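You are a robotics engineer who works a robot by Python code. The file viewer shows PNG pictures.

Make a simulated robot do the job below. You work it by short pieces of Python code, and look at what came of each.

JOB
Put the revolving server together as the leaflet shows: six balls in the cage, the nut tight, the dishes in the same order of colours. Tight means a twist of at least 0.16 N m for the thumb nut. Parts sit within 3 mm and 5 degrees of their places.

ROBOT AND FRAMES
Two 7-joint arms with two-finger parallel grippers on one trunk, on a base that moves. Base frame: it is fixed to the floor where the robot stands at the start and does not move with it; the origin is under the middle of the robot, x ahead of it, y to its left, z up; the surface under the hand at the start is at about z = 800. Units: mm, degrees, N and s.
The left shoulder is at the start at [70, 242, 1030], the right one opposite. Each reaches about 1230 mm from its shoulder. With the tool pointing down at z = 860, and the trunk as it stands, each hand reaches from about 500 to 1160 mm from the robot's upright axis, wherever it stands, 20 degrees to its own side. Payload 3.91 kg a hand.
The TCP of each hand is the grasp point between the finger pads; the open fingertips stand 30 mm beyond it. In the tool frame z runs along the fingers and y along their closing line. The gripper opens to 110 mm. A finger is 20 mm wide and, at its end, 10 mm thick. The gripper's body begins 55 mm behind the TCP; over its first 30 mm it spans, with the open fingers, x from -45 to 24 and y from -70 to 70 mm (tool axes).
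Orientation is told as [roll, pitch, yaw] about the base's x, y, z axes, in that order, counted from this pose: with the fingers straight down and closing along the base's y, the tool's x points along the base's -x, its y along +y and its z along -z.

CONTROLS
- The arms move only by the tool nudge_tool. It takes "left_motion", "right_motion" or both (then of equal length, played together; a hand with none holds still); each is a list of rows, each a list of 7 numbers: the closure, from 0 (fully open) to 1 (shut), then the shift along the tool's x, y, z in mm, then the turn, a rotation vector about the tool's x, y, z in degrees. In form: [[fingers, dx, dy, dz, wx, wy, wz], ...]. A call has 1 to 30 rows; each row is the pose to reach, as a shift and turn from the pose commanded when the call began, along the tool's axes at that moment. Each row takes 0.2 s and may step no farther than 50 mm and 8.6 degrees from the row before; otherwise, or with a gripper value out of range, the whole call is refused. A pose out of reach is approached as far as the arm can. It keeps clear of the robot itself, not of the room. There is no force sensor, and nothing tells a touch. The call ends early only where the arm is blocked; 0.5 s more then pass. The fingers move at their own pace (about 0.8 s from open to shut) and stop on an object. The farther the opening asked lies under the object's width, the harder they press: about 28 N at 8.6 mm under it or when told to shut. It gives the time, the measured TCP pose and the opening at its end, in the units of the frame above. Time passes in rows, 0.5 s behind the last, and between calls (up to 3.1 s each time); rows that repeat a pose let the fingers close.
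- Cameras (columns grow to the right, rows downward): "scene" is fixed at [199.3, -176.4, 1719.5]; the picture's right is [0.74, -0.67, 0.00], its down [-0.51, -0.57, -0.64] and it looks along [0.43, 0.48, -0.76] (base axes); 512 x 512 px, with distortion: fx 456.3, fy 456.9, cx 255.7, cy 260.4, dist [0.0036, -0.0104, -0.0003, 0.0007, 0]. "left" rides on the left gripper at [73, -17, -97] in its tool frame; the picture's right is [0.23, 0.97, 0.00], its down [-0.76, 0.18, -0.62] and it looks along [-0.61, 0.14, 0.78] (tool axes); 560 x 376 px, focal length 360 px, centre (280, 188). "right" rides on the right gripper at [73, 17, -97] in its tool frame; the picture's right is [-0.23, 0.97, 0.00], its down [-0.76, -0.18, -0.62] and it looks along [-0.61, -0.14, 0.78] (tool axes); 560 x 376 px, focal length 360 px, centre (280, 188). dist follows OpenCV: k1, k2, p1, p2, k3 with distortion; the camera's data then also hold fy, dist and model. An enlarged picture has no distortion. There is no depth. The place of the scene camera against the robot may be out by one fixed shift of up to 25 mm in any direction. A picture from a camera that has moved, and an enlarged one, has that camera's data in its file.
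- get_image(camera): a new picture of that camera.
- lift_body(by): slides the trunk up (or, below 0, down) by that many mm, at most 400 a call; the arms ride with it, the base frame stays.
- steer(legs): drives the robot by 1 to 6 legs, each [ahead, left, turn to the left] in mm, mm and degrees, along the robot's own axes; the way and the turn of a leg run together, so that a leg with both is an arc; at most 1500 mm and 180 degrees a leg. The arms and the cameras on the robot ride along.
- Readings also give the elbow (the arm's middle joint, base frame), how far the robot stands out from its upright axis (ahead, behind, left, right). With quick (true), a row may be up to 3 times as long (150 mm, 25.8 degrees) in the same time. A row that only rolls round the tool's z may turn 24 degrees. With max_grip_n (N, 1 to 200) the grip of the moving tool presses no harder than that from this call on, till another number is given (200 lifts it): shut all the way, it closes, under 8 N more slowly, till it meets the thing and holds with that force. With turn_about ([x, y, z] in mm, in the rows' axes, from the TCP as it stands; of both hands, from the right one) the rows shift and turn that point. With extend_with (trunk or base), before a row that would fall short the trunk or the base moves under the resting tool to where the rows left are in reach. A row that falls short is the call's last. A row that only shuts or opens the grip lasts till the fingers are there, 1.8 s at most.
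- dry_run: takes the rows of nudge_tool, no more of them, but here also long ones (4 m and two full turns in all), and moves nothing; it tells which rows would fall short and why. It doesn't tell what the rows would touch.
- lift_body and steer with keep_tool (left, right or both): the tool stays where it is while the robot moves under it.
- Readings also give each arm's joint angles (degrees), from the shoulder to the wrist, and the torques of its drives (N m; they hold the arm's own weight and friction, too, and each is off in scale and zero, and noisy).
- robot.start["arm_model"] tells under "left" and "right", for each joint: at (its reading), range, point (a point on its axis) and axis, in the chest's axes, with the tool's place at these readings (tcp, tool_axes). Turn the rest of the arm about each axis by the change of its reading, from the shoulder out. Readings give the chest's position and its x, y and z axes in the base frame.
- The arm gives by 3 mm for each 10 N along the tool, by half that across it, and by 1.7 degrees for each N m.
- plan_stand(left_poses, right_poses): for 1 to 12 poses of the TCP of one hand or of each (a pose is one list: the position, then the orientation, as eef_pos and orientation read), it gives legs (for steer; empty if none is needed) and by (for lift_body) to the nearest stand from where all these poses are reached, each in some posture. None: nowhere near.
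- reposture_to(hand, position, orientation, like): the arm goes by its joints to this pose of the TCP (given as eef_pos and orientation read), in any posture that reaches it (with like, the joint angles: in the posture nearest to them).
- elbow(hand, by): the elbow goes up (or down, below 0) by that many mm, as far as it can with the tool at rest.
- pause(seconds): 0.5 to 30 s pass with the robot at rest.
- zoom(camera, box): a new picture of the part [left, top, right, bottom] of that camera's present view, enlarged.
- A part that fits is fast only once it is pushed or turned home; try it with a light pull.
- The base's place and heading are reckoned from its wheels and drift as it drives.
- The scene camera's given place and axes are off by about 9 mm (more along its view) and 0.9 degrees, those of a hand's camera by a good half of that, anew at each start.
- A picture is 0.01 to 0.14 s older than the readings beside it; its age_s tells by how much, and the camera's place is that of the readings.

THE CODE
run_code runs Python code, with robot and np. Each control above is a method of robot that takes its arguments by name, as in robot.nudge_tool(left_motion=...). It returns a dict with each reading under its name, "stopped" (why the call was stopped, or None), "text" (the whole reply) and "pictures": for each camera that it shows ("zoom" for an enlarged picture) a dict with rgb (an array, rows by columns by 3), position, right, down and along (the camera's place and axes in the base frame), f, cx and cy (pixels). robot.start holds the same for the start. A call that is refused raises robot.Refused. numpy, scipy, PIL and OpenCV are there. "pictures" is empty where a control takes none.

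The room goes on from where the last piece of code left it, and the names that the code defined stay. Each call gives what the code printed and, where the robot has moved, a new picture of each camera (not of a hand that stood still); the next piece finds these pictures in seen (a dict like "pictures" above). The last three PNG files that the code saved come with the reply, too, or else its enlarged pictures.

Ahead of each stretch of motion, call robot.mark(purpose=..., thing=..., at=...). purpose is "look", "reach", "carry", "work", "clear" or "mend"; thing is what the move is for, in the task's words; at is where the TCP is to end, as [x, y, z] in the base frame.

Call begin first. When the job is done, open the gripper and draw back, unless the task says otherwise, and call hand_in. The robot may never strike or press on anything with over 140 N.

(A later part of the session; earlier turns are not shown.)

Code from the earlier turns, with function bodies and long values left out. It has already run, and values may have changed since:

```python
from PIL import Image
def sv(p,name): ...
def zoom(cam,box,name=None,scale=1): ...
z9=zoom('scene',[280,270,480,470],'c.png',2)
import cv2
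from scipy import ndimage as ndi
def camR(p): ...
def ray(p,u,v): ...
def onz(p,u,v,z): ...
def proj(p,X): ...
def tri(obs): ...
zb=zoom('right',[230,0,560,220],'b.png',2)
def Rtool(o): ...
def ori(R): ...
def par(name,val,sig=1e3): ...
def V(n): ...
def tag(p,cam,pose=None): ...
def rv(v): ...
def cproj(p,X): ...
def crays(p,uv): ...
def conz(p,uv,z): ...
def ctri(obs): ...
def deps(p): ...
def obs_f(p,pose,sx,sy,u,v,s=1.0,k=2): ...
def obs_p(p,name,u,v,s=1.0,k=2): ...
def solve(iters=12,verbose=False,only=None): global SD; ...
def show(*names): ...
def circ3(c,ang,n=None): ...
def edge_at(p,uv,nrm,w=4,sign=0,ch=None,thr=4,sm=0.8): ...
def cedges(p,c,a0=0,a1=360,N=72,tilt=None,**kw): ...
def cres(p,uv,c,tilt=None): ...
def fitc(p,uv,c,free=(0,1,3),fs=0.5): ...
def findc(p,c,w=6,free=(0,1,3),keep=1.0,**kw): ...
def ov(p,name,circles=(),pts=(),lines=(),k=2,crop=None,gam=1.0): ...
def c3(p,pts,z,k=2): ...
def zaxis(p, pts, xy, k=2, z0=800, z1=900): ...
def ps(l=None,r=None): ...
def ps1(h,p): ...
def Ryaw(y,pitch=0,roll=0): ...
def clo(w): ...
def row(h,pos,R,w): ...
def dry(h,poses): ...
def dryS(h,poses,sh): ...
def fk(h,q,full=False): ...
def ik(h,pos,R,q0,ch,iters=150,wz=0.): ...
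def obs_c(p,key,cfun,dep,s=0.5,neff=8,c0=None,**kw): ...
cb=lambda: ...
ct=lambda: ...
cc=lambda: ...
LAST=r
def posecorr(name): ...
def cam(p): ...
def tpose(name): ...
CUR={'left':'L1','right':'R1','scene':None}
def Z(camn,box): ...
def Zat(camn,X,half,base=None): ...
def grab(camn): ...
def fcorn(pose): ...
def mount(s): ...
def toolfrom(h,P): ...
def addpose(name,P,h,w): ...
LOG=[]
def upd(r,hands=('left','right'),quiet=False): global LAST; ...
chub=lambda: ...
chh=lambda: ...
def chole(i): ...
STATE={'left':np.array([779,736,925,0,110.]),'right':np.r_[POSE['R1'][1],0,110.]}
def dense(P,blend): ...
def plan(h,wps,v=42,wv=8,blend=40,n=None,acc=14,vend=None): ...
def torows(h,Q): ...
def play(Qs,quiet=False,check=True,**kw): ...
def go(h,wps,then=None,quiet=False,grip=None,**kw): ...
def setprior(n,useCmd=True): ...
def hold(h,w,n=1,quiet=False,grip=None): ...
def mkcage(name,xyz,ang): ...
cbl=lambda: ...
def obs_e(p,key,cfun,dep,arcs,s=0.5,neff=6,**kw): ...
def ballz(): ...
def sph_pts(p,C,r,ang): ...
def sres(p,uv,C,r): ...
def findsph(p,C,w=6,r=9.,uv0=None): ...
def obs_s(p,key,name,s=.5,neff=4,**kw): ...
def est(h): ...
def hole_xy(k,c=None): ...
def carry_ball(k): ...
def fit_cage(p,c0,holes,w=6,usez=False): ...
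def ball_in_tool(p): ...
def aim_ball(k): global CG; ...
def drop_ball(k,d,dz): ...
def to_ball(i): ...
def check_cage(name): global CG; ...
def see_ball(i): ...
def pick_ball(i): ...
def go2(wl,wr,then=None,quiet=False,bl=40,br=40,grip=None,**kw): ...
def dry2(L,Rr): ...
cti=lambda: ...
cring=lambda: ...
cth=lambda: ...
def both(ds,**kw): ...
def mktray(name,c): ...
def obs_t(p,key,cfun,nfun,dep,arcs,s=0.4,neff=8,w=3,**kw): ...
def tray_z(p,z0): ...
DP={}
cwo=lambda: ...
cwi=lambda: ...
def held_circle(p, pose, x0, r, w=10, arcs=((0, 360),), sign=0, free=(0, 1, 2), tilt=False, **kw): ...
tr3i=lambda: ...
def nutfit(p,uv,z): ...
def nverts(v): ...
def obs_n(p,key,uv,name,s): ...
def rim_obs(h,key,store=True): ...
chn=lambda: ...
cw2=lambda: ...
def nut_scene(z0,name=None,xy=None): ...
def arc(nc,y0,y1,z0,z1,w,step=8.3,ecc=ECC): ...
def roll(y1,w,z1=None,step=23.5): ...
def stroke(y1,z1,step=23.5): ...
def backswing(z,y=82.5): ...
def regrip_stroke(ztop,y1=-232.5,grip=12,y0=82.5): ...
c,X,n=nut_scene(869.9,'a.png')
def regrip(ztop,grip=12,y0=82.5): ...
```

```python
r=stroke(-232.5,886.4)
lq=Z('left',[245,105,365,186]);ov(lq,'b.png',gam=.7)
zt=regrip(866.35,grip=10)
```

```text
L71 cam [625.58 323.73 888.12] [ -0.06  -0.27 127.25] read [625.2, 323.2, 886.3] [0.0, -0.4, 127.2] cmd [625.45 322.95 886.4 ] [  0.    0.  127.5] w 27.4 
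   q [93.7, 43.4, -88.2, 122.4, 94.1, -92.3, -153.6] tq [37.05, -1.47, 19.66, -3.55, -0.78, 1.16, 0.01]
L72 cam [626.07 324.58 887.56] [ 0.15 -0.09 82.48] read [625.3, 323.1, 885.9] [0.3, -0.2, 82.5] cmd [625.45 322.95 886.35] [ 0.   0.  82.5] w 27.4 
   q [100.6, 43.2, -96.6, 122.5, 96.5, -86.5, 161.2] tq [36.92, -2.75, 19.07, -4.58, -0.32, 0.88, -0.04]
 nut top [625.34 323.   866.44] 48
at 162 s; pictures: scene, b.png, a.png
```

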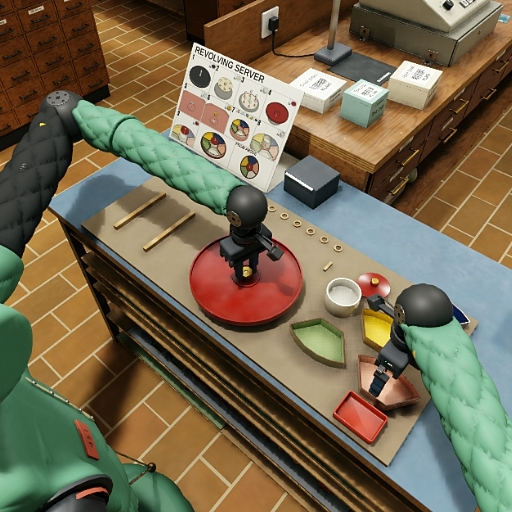

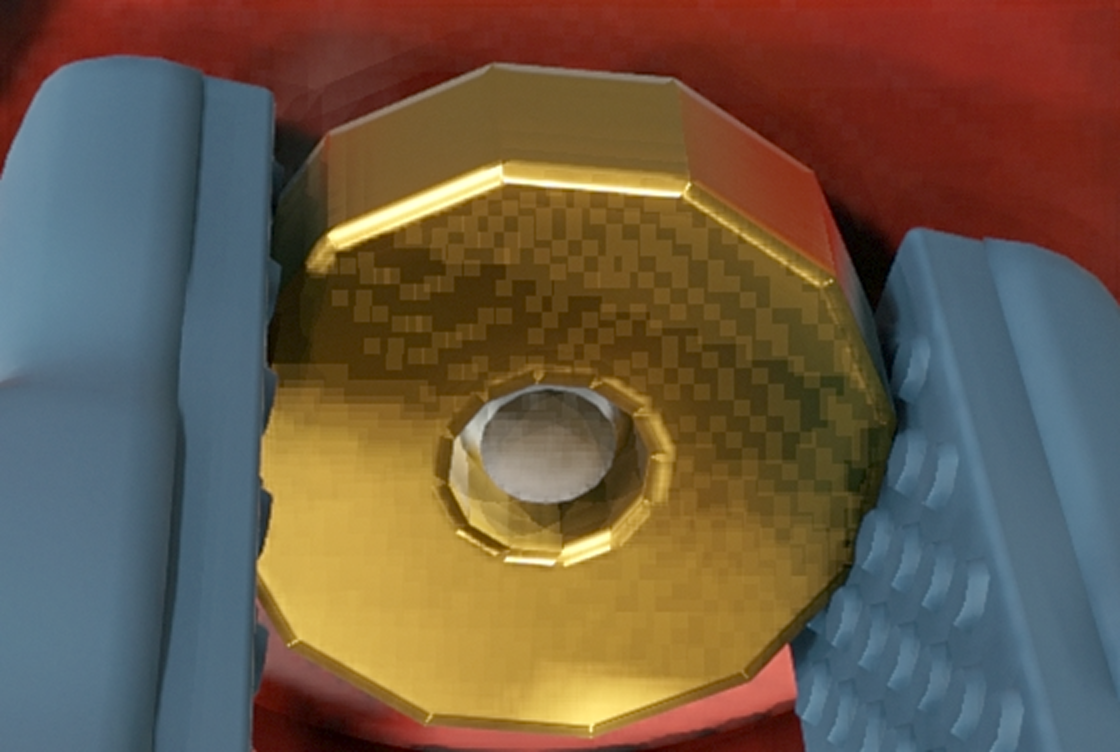

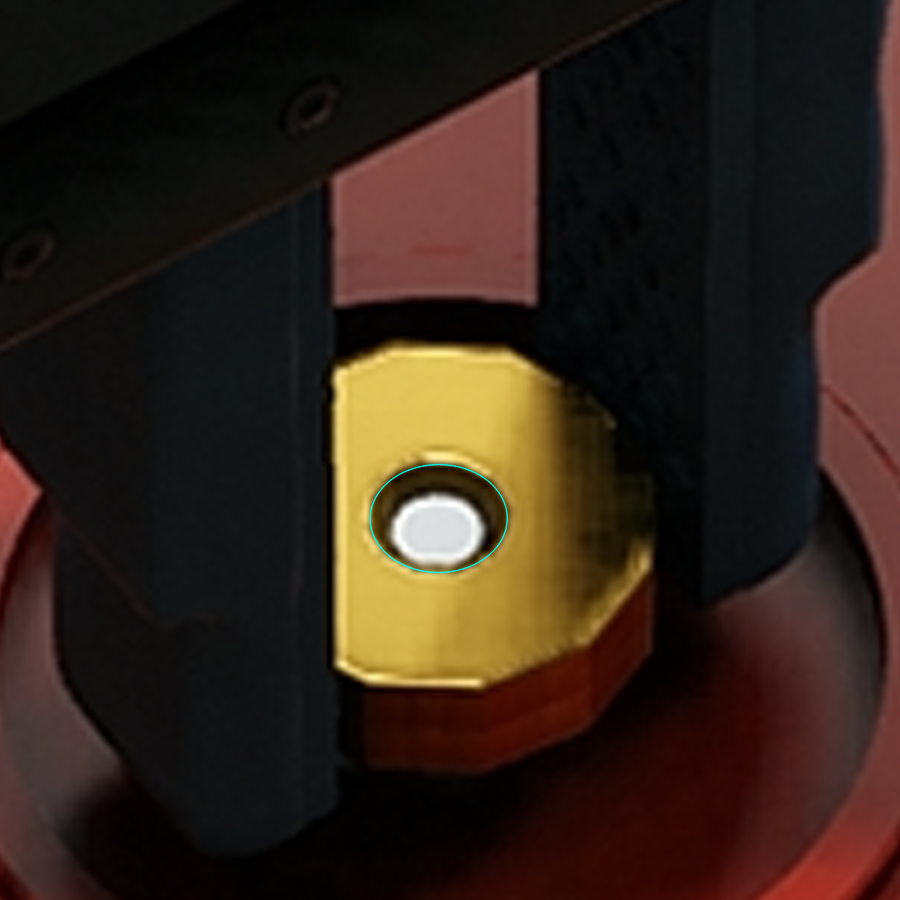

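```python
def step_turn(d,rate=15):
    s=STATE['left'].copy();n=int(np.ceil(d/rate))
    Q=np.array([[s[0],s[1],s[2]-1.25*d*k/360,s[3]-d*k,0] for k in np.linspace(0,1,n+1)[1:]])
    r=play({'left':Q},check=False,quiet=True);setprior(CUR['left']);l=LOG[-1];wrap=lambda a:(a+180)%360-180
    print('yaw',round(STATE['left'][3],1),'tq7',r['left_joint torques'][6],'lag',round(wrap((l[5][2]+l[6][2])/2-STATE['left'][3]),2),'w',r['left_grip_width'],'tq',r['left_joint torques'][:6]);return r
for i in range(7):
    r=step_turn(45)
    if abs(r['left_joint torques'][6]+.05)>.16 or abs(r['left_grip_width']-27.4)>.45: break
lq=Z('left',[245,105,365,186]);ov(lq,'b.png',gam=.7);print(nut_scene(865.6,'a.png'))
```

```text
yaw 37.5 tq7 0.07 lag 0.12 w 27.4 tq [37.71, -2.68, 18.9, -4.2, -0.32, 0.76]
yaw -7.5 tq7 0.08 lag 0.0 w 27.4 tq [37.48, -1.45, 18.79, -3.88, -0.25, 1.0]
yaw -52.5 tq7 -0.02 lag 0.13 w 27.4 tq [40.21, -1.68, 22.64, -4.84, -0.29, 0.98]
yaw -97.5 tq7 -0.09 lag 0.17 w 28.0 tq [38.85, -1.96, 20.14, -3.7, -0.7, 0.94]
(array([625.51, 323.18, 865.6 ,   4.55]), array([625.35, 323.  , 865.91]), 48)
at 166 s; pictures: scene, left, b.png, a.png
```

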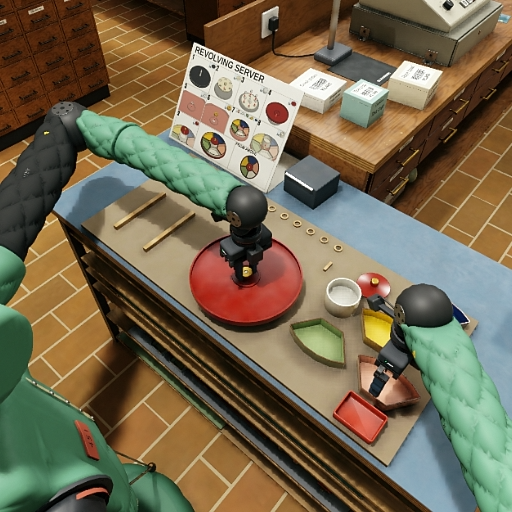

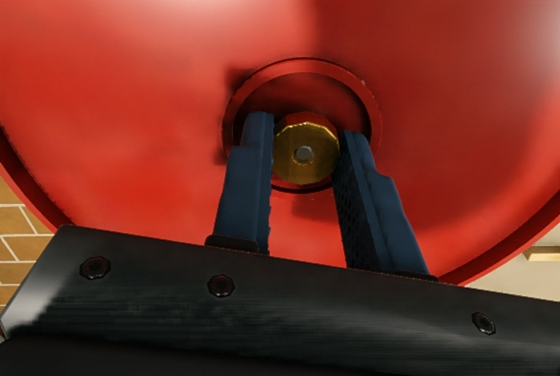

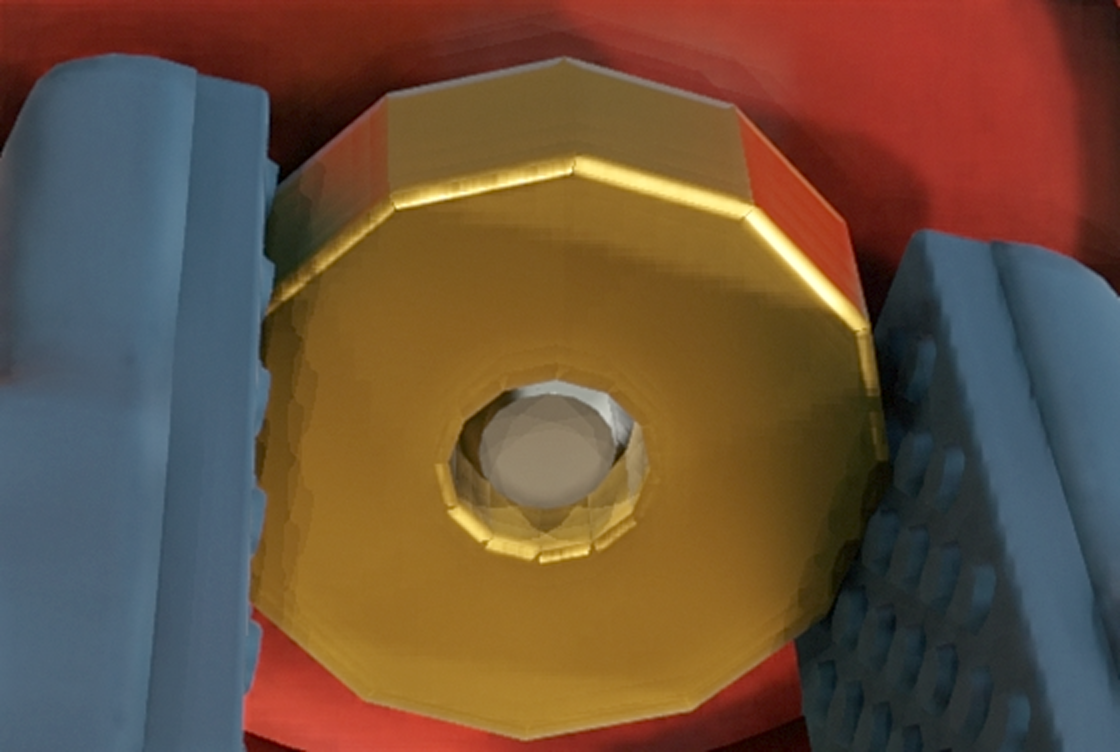

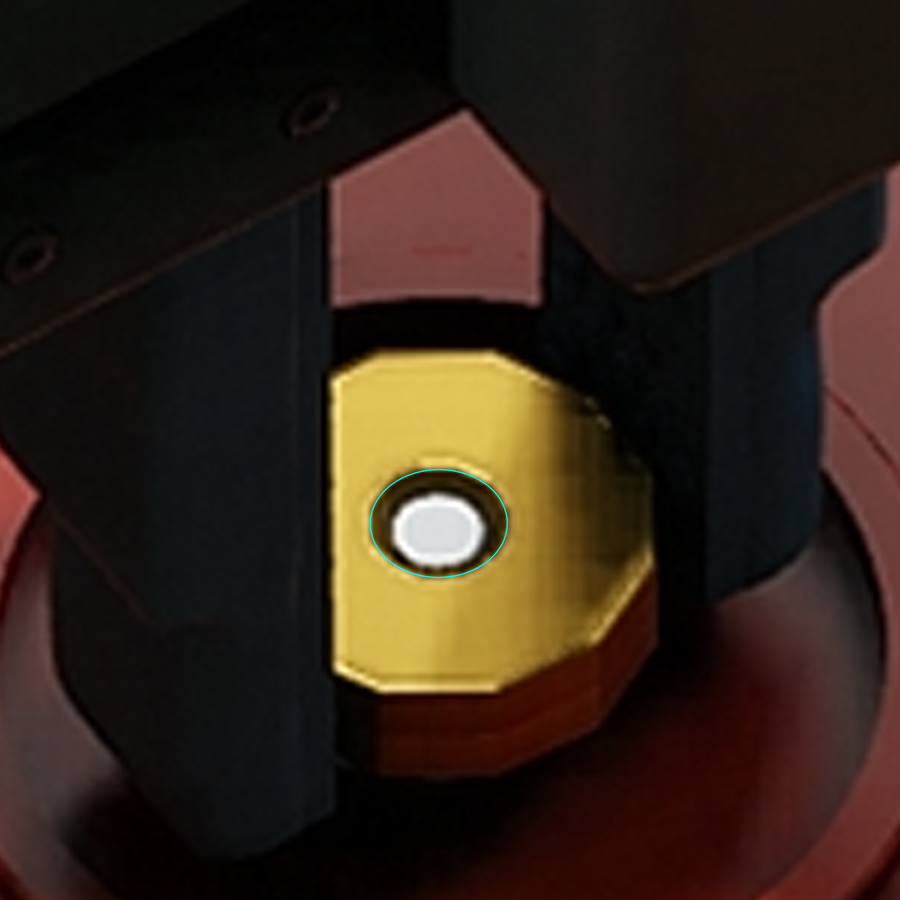

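```python
def nut_angle(name=None):
    # angle of the nut's twelve corners in the world, from the hand picture
    p=Z('left',[245,105,365,186]);R,t,w=est('left');best=None
    g=ndi.gaussian_filter(p['rgb'].astype(float),(1,1,0));Y=g[:,:,0]*.3+g[:,:,1]-g[:,:,2]*.8
    return p
s=STATE['left'].copy()
r=play({'left':np.array([np.r_[s[:3],s[3]-3,0],np.r_[s[:3],s[3]-6,0]])},check=False,max_grip_n=20);setprior(CUR['left'])
lq=Z('left',[245,105,365,186]);ov(lq,'b.png',gam=.7);print(nut_scene(865.8,'a.png'))
```

```text
L77 cam [624.79 324.04 889.17] [  -0.17    0.14 -103.18] read [626.0, 323.1, 886.0] [-0.1, 0.2, -103.3] cmd [625.45 322.95 885.73] [   0.     0.  -103.5] w 28.0 
   q [96.0, 43.5, -91.1, 122.5, 94.8, -90.3, -24.1] tq [38.61, -1.55, 20.39, -4.47, -0.7, 1.14, -0.12]
(array([625.41, 323.05, 865.8 ,   4.55]), array([625.36, 322.99, 865.9 ]), 48)
at 167 s; pictures: scene, left, b.png, a.png
```

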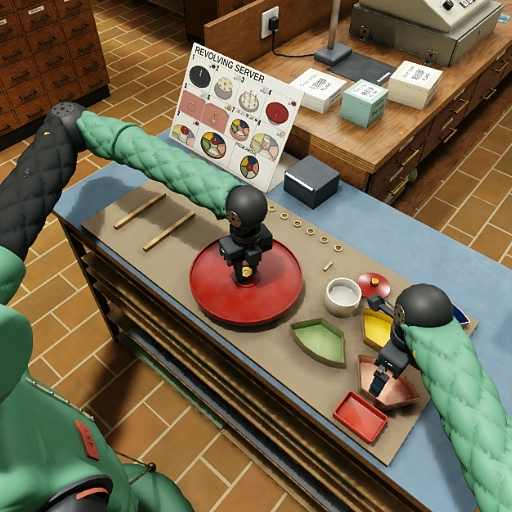

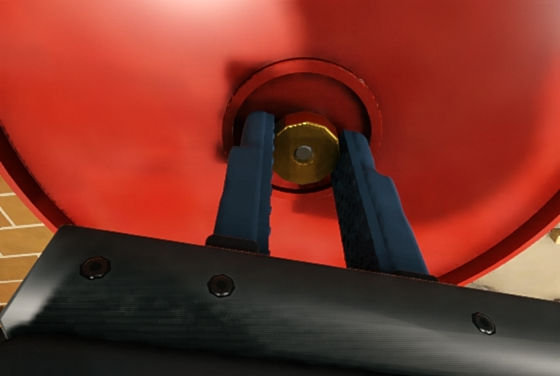

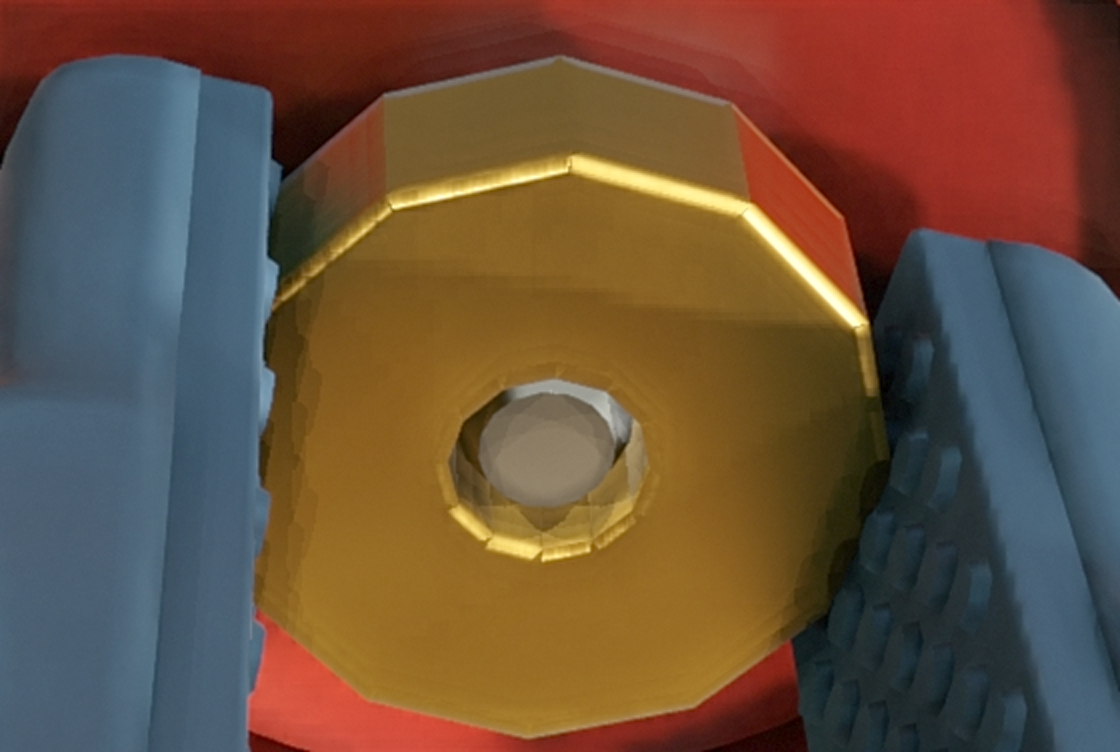

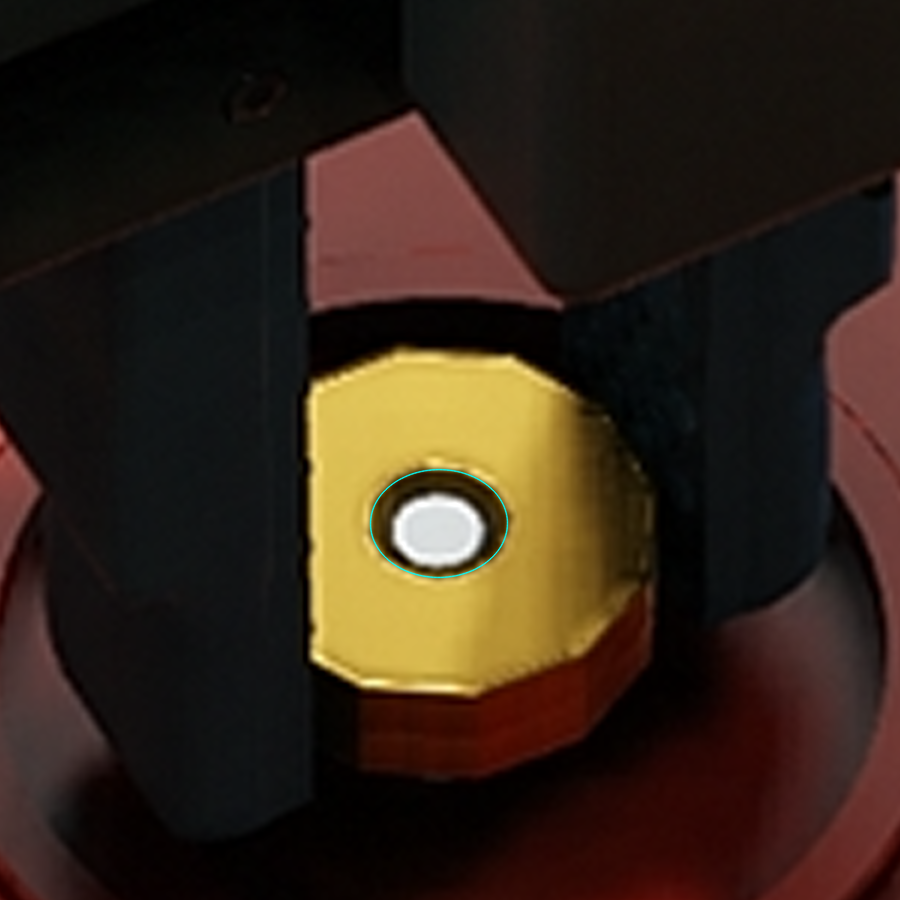

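```python
ims=[]
for i in range(4):
    r=step_turn(10,rate=5);ims.append(Z('left',[275,130,335,170])['rgb'])
    if r['left_joint torques'][6]<-.33 or r['left_grip_width']>28.9: break
while len(ims)<4: ims.append(ims[-1]*0)
Image.fromarray(np.vstack([np.hstack(ims[:2]),np.hstack(ims[2:])])).save('b.png')
lq=Z('left',[245,105,365,186]);ov(lq,'c.png',gam=.7);print(nut_scene(865.8,'a.png'))
```

```text
yaw -113.5 tq7 -0.12 lag 0.4 w 28.6 tq [38.76, -1.6, 20.4, -4.19, -0.68, 0.85]
yaw -123.5 tq7 -0.13 lag 0.34 w 29.2 tq [37.37, -1.3, 19.38, -3.5, -0.45, 1.07]
(array([625.42, 323.03, 865.8 ,   4.55]), array([625.38, 322.97, 865.89]), 48)
at 168 s; pictures: scene, left, b.png, c.png, a.png
```

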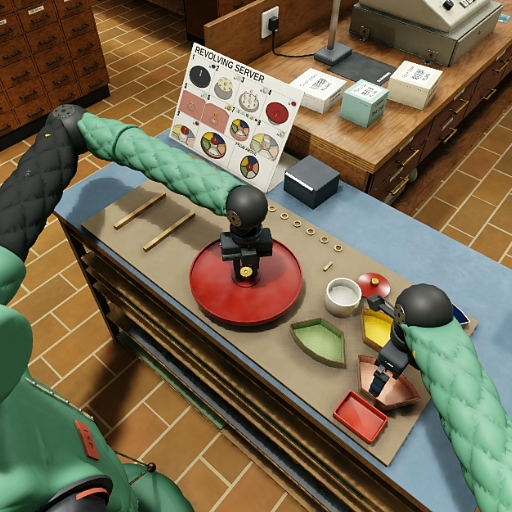

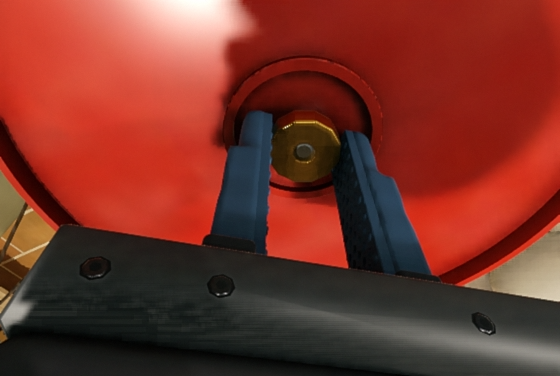

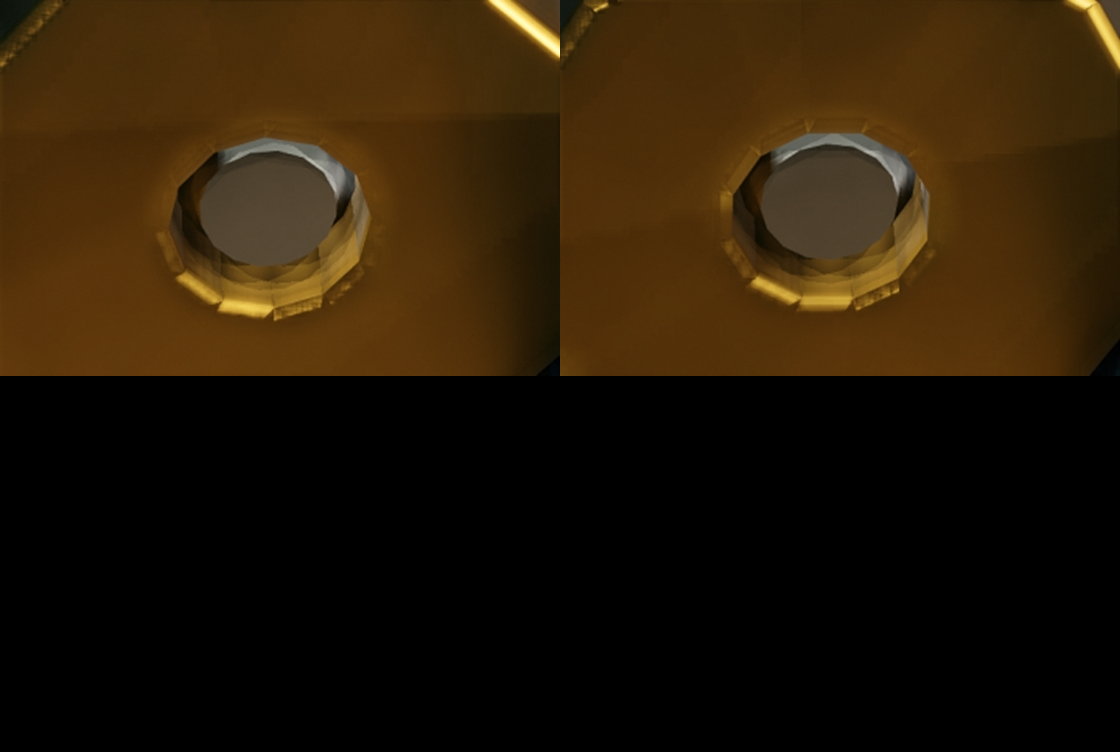

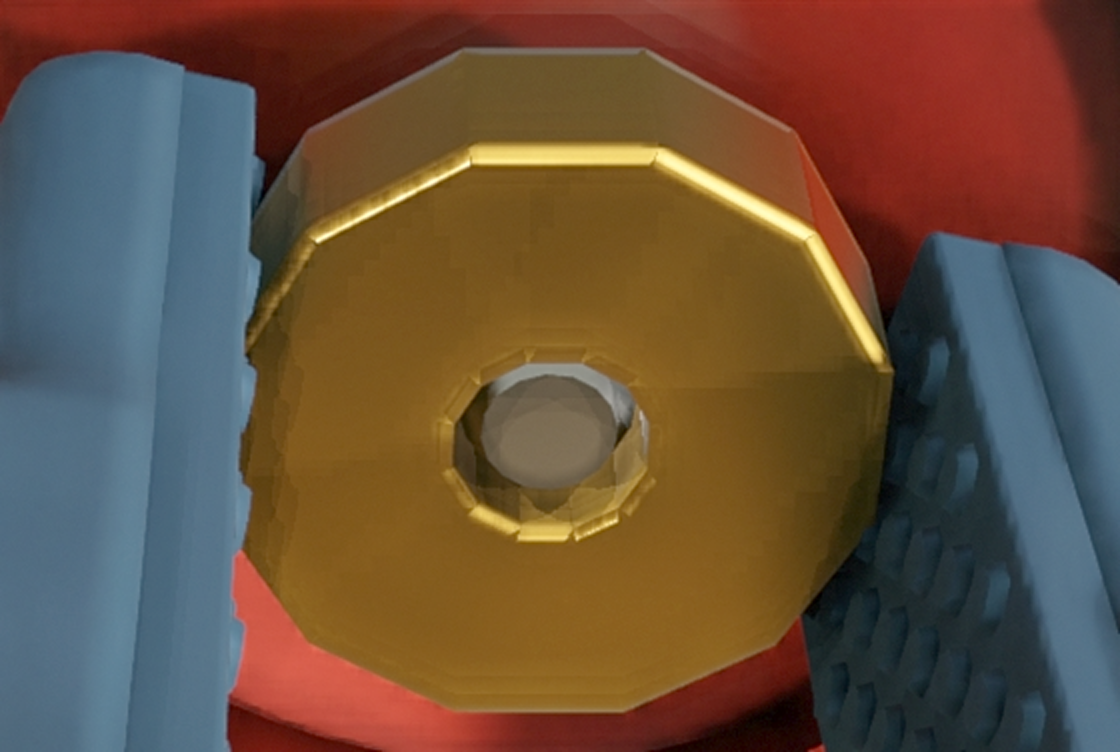

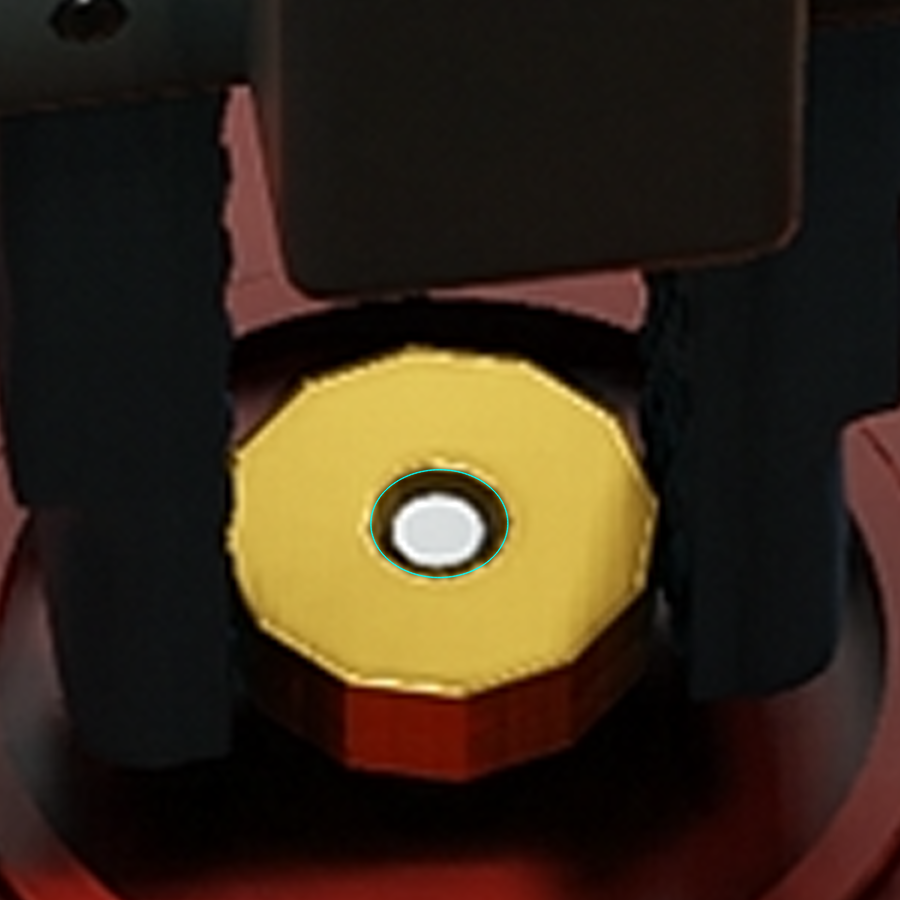

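```python
def nut_world_angle():
    p=Zat('scene',V('p_tip'),43);best=[]
    g=ndi.gaussian_filter(p['rgb'].astype(float),(.7,.7,0));Y=g[:,:,1]
    for a0 in np.arange(0,30,.25):
        Vv=nverts(np.r_[625.37,322.98,865.9,14.75,a0]);Vn=np.roll(Vv,-1,0);sc=0
        P=np.vstack([Vv+(Vn-Vv)*k for k in np.linspace(.05,.95,10)]);c=np.array([625.37,322.98,865.9])
        a=cproj(p,c+(P-c)*.975)-.5;b=cproj(p,c+(P-c)*1.025)-.5
        best.append((ndi.map_coordinates(Y,[a[:,1],a[:,0]],order=1)-ndi.map_coordinates(Y,[b[:,1],b[:,0]],order=1)).clip(0).sum())
    return np.arange(0,30,.25)[int(np.argmax(best))]
print('nut angle',nut_world_angle())
s=STATE['left'].copy()
r=play({'left':np.array([np.r_[s[:3],s[3]-k,0] for k in(5,10,15,20,25)])},check=False,max_grip_n=200);setprior(CUR['left']);print('nut angle',nut_world_angle())
for i in range(3):
    r=step_turn(9,rate=4.5);print('nut angle',nut_world_angle())
    if r['left_joint torques'][6]<-.4: break
lq=Z('left',[245,105,365,186]);ov(lq,'c.png',gam=.7);print(nut_scene(865.8,'a.png'))
```

```text
nut angle 25.75
L80 cam [624.87 323.85 887.01] [  -0.21   -0.21 -148.03] read [625.0, 323.1, 886.3] [-0.3, -0.1, -148.1] cmd [625.45 322.95 885.66] [   0.     0.  -148.5] w 27.0 
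   q [95.1, 43.5, -89.6, 122.4, 94.9, -91.3, -69.1] tq [37.03, -1.47, 18.91, -4.32, -0.52, 0.96, -0.3]
nut angle 23.0
yaw -157.5 tq7 -0.55 lag 0.78 w 27.3 tq [37.02, -2.47, 19.1, -3.11, -0.61, 1.02]
nut angle 16.75
(array([625.44, 323.  , 865.8 ,   4.55]), array([625.4 , 322.96, 865.88]), 48)
at 171 s; pictures: scene, left, c.png, a.png
```

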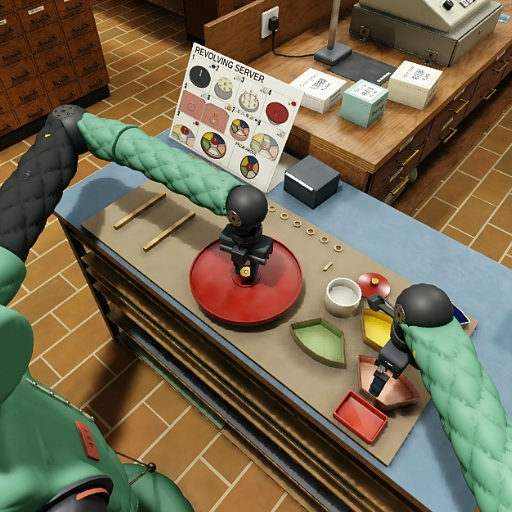

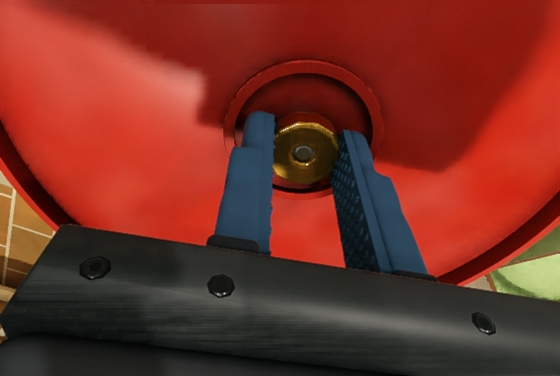

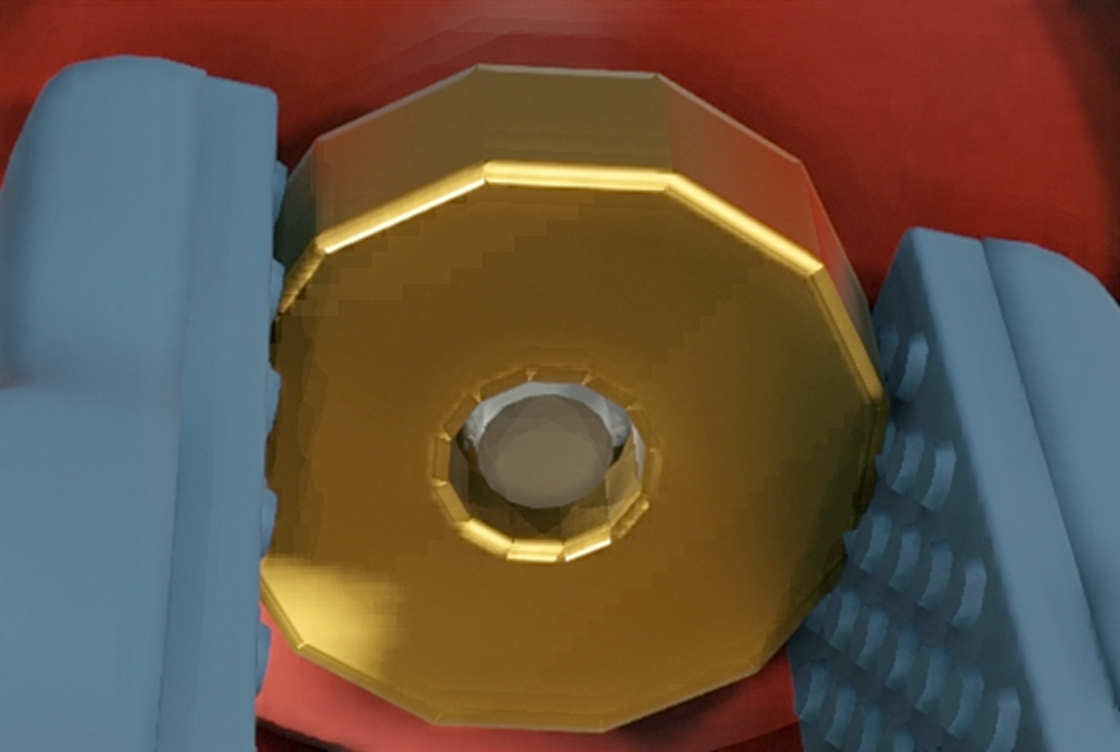

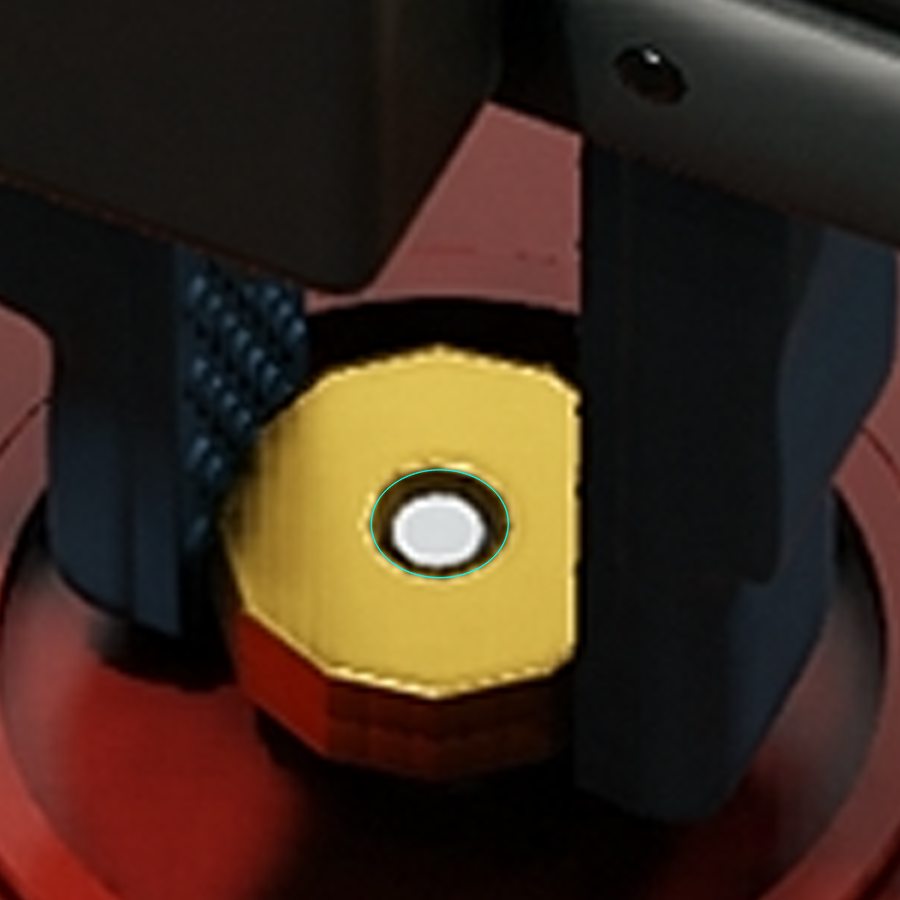

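```python
robot.mark(purpose='clear',thing='thumb nut',at=STATE['left'][:3].tolist())
r=hold('left',39);s=STATE['left'].copy();wp=DP['white'];WY=wp[2]-90
print('nut angle',nut_world_angle())
robot.mark(purpose='reach',thing='white dish',at=[wp[0],wp[1],856])
r=go('left',[[s[0],s[1],925,s[3],42],[wp[0],wp[1],925,WY,106],[wp[0],wp[1],895,WY,106]],blend=[22,25],v=42);setprior(CUR['left'])
print('nut angle',nut_world_angle(),nut_scene(865.8,'c.png'))
rs=Z('right',[130,0,430,201]);ov(rs,'a.png');lwd=Z('left',[110,0,490,255]);ov(lwd,'b.png');
```

```text
L82 cam [626.14 324.55 886.41] [  -0.28   -0.15 -157.64] read [625.0, 323.5, 886.7] [-0.2, -0.1, -157.7] cmd [625.45 322.95 885.62] [   0.     0.  -157.5] w 39.4 
   q [95.2, 43.5, -90.0, 122.4, 94.8, -91.1, -78.7] tq [37.22, -1.19, 18.86, -3.53, -0.17, 0.91, -0.07]
nut angle 19.75
L83 cam [797.51 579.55 896.77] [  0.03   0.03 -75.65] read [797.1, 578.0, 895.2] [0.1, 0.1, -75.8] cmd [798.88 577.69 895.  ] [  0.     0.   -75.88] w 106.3 
   q [95.7, 56.4, -91.7, 99.4, 93.1, -92.2, -32.6] tq [38.33, -2.33, 21.2, -3.33, -0.33, 0.74, -0.08]
nut angle 19.75 (array([625.4 , 323.03, 865.8 ,   4.55]), array([625.36, 322.99, 865.88]), 48)
at 176 s; pictures: scene, left, c.png, a.png, b.png
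```

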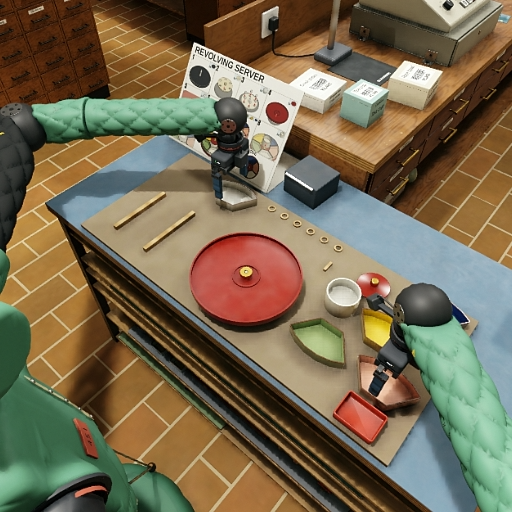

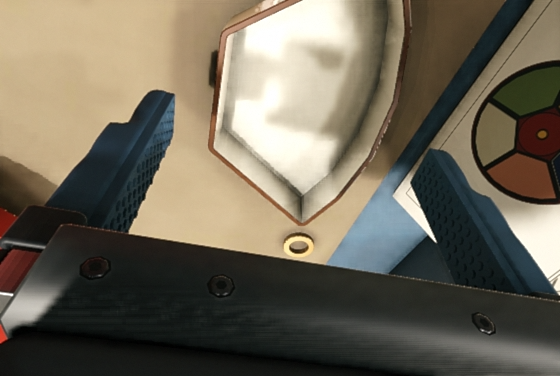

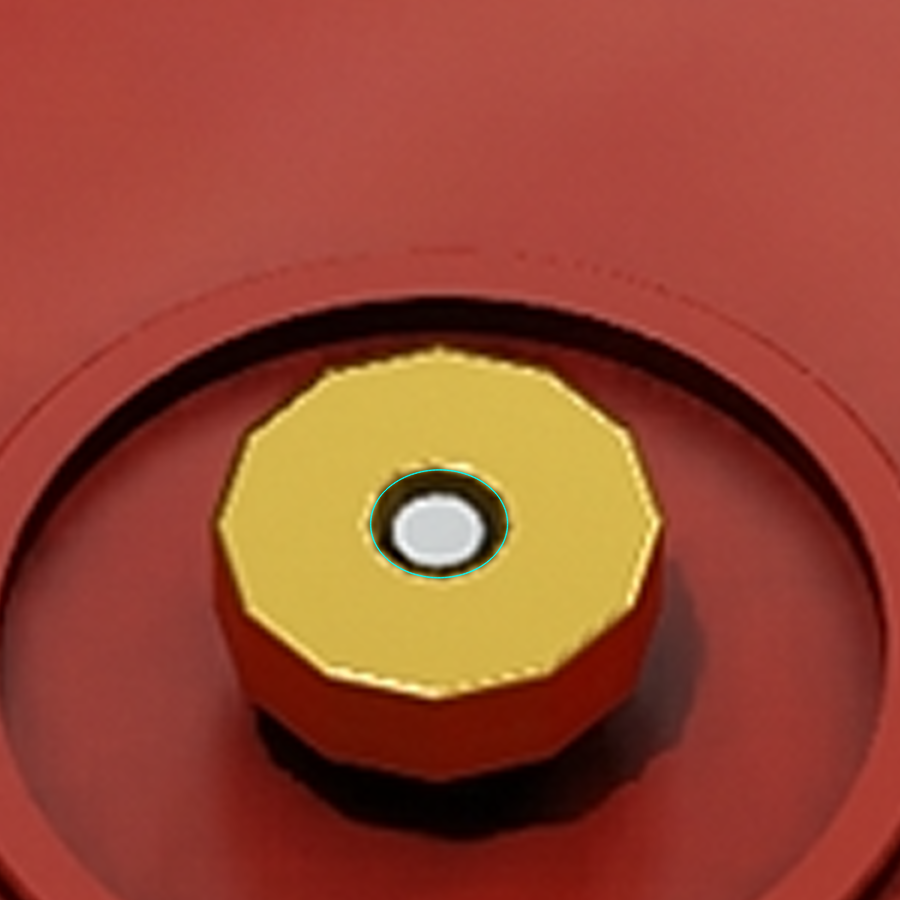

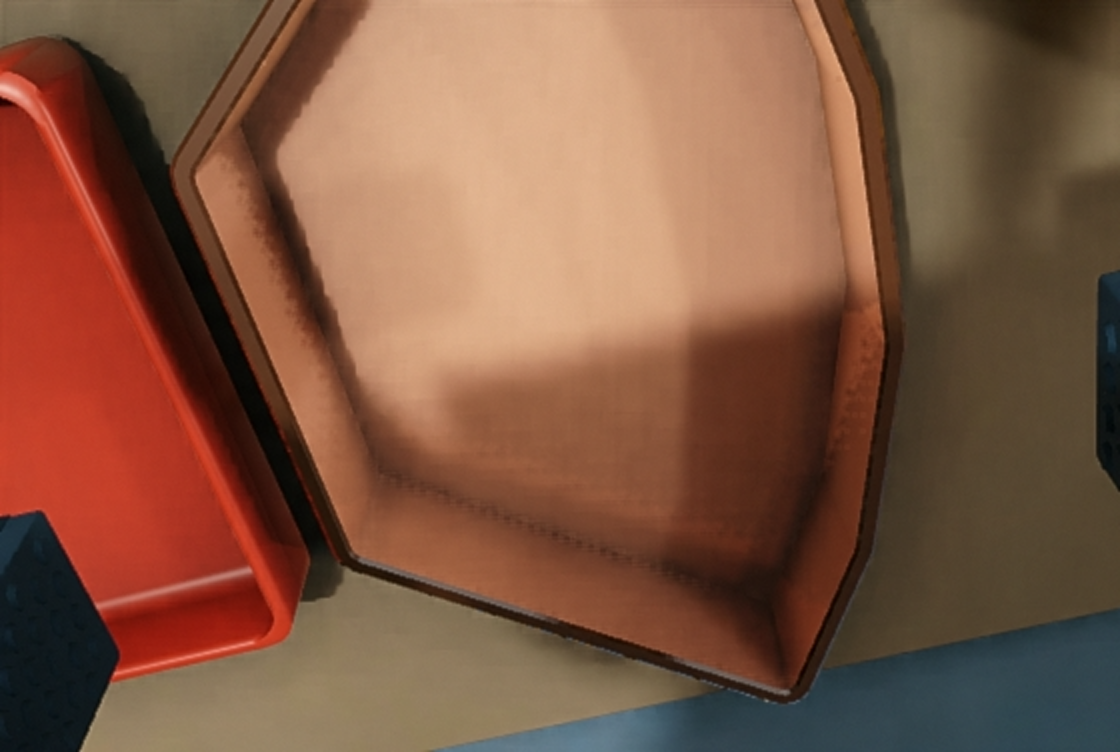

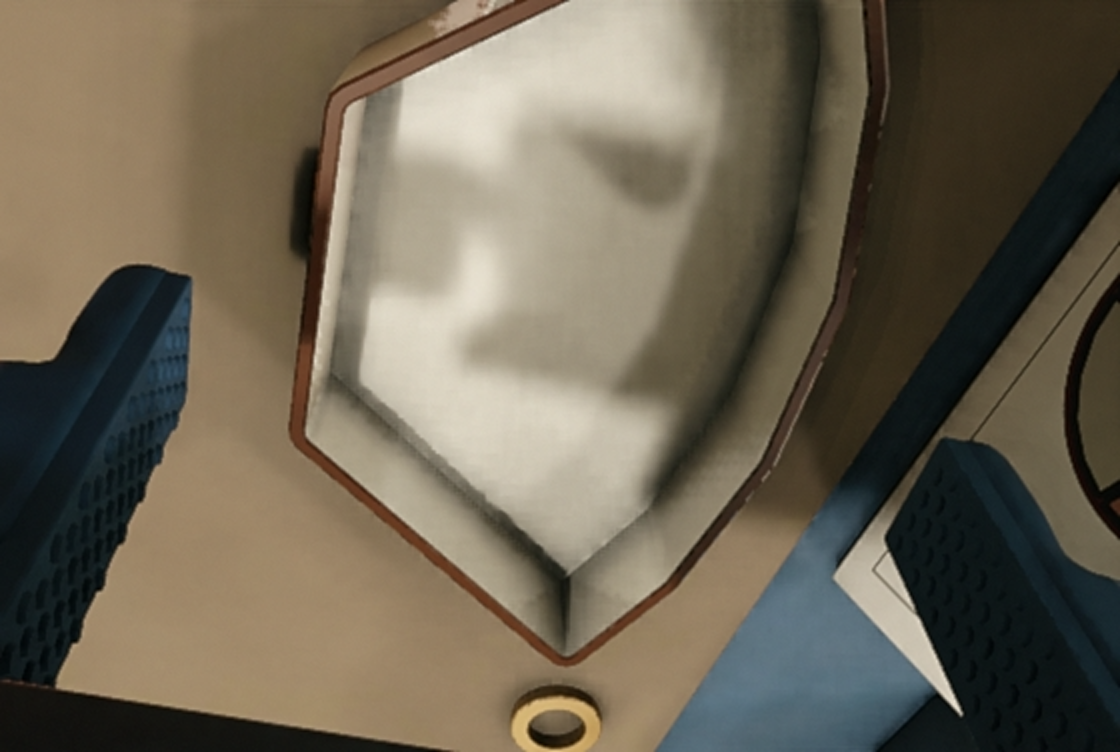

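```python
def topview(p,c,z,half=90,res=.25,ang=0):
    n=int(2*half/res);g=(np.arange(n)+.5)*res-half;U,W=np.meshgrid(g,-g)   # right = along ang, up = ang+90
    a=np.radians(ang);X=np.stack([c[0]+U*np.cos(a)-W*np.sin(a),c[1]+U*np.sin(a)+W*np.cos(a),np.full_like(U,z)],-1).reshape(-1,3)
    q=cproj(p,X).reshape(n,n,2).astype(np.float32)-.5
    return cv2.remap(np.ascontiguousarray(p['rgb']),q[...,0],q[...,1],cv2.INTER_CUBIC)
a=topview(rs,DP['salmon'],839.5,ang=DP['salmon'][2],res=.33);b=topview(lwd,DP['white'],839.5,ang=DP['white'][2],res=.33)
Image.fromarray(np.hstack([a,b])).save('a.png')
a=topview(zb,DP['blue'],839.5,ang=DP['blue'][2],res=.33);sg=Zat('scene',np.r_[DP['green'][:2],830],43);b=topview(sg,DP['green'],839.5,ang=DP['green'][2],res=.33)
Image.fromarray(np.hstack([a,b])).save('b.png');print(a.shape)
print('red tray',ctri([(z9,550/2,758/2),(rs,283/2,632/2)]),ctri([(z9,362/2,620/2),(rs,25/2,80/2)]))
```

```text
(545, 545, 3)
red tray (array([ 607.7 , -115.97,  832.5 ]), [0.14, 0.14]) (array([597.41, -30.9 , 830.83]), [0.05, 0.05])
at 176 s; pictures: a.png, b.png
```

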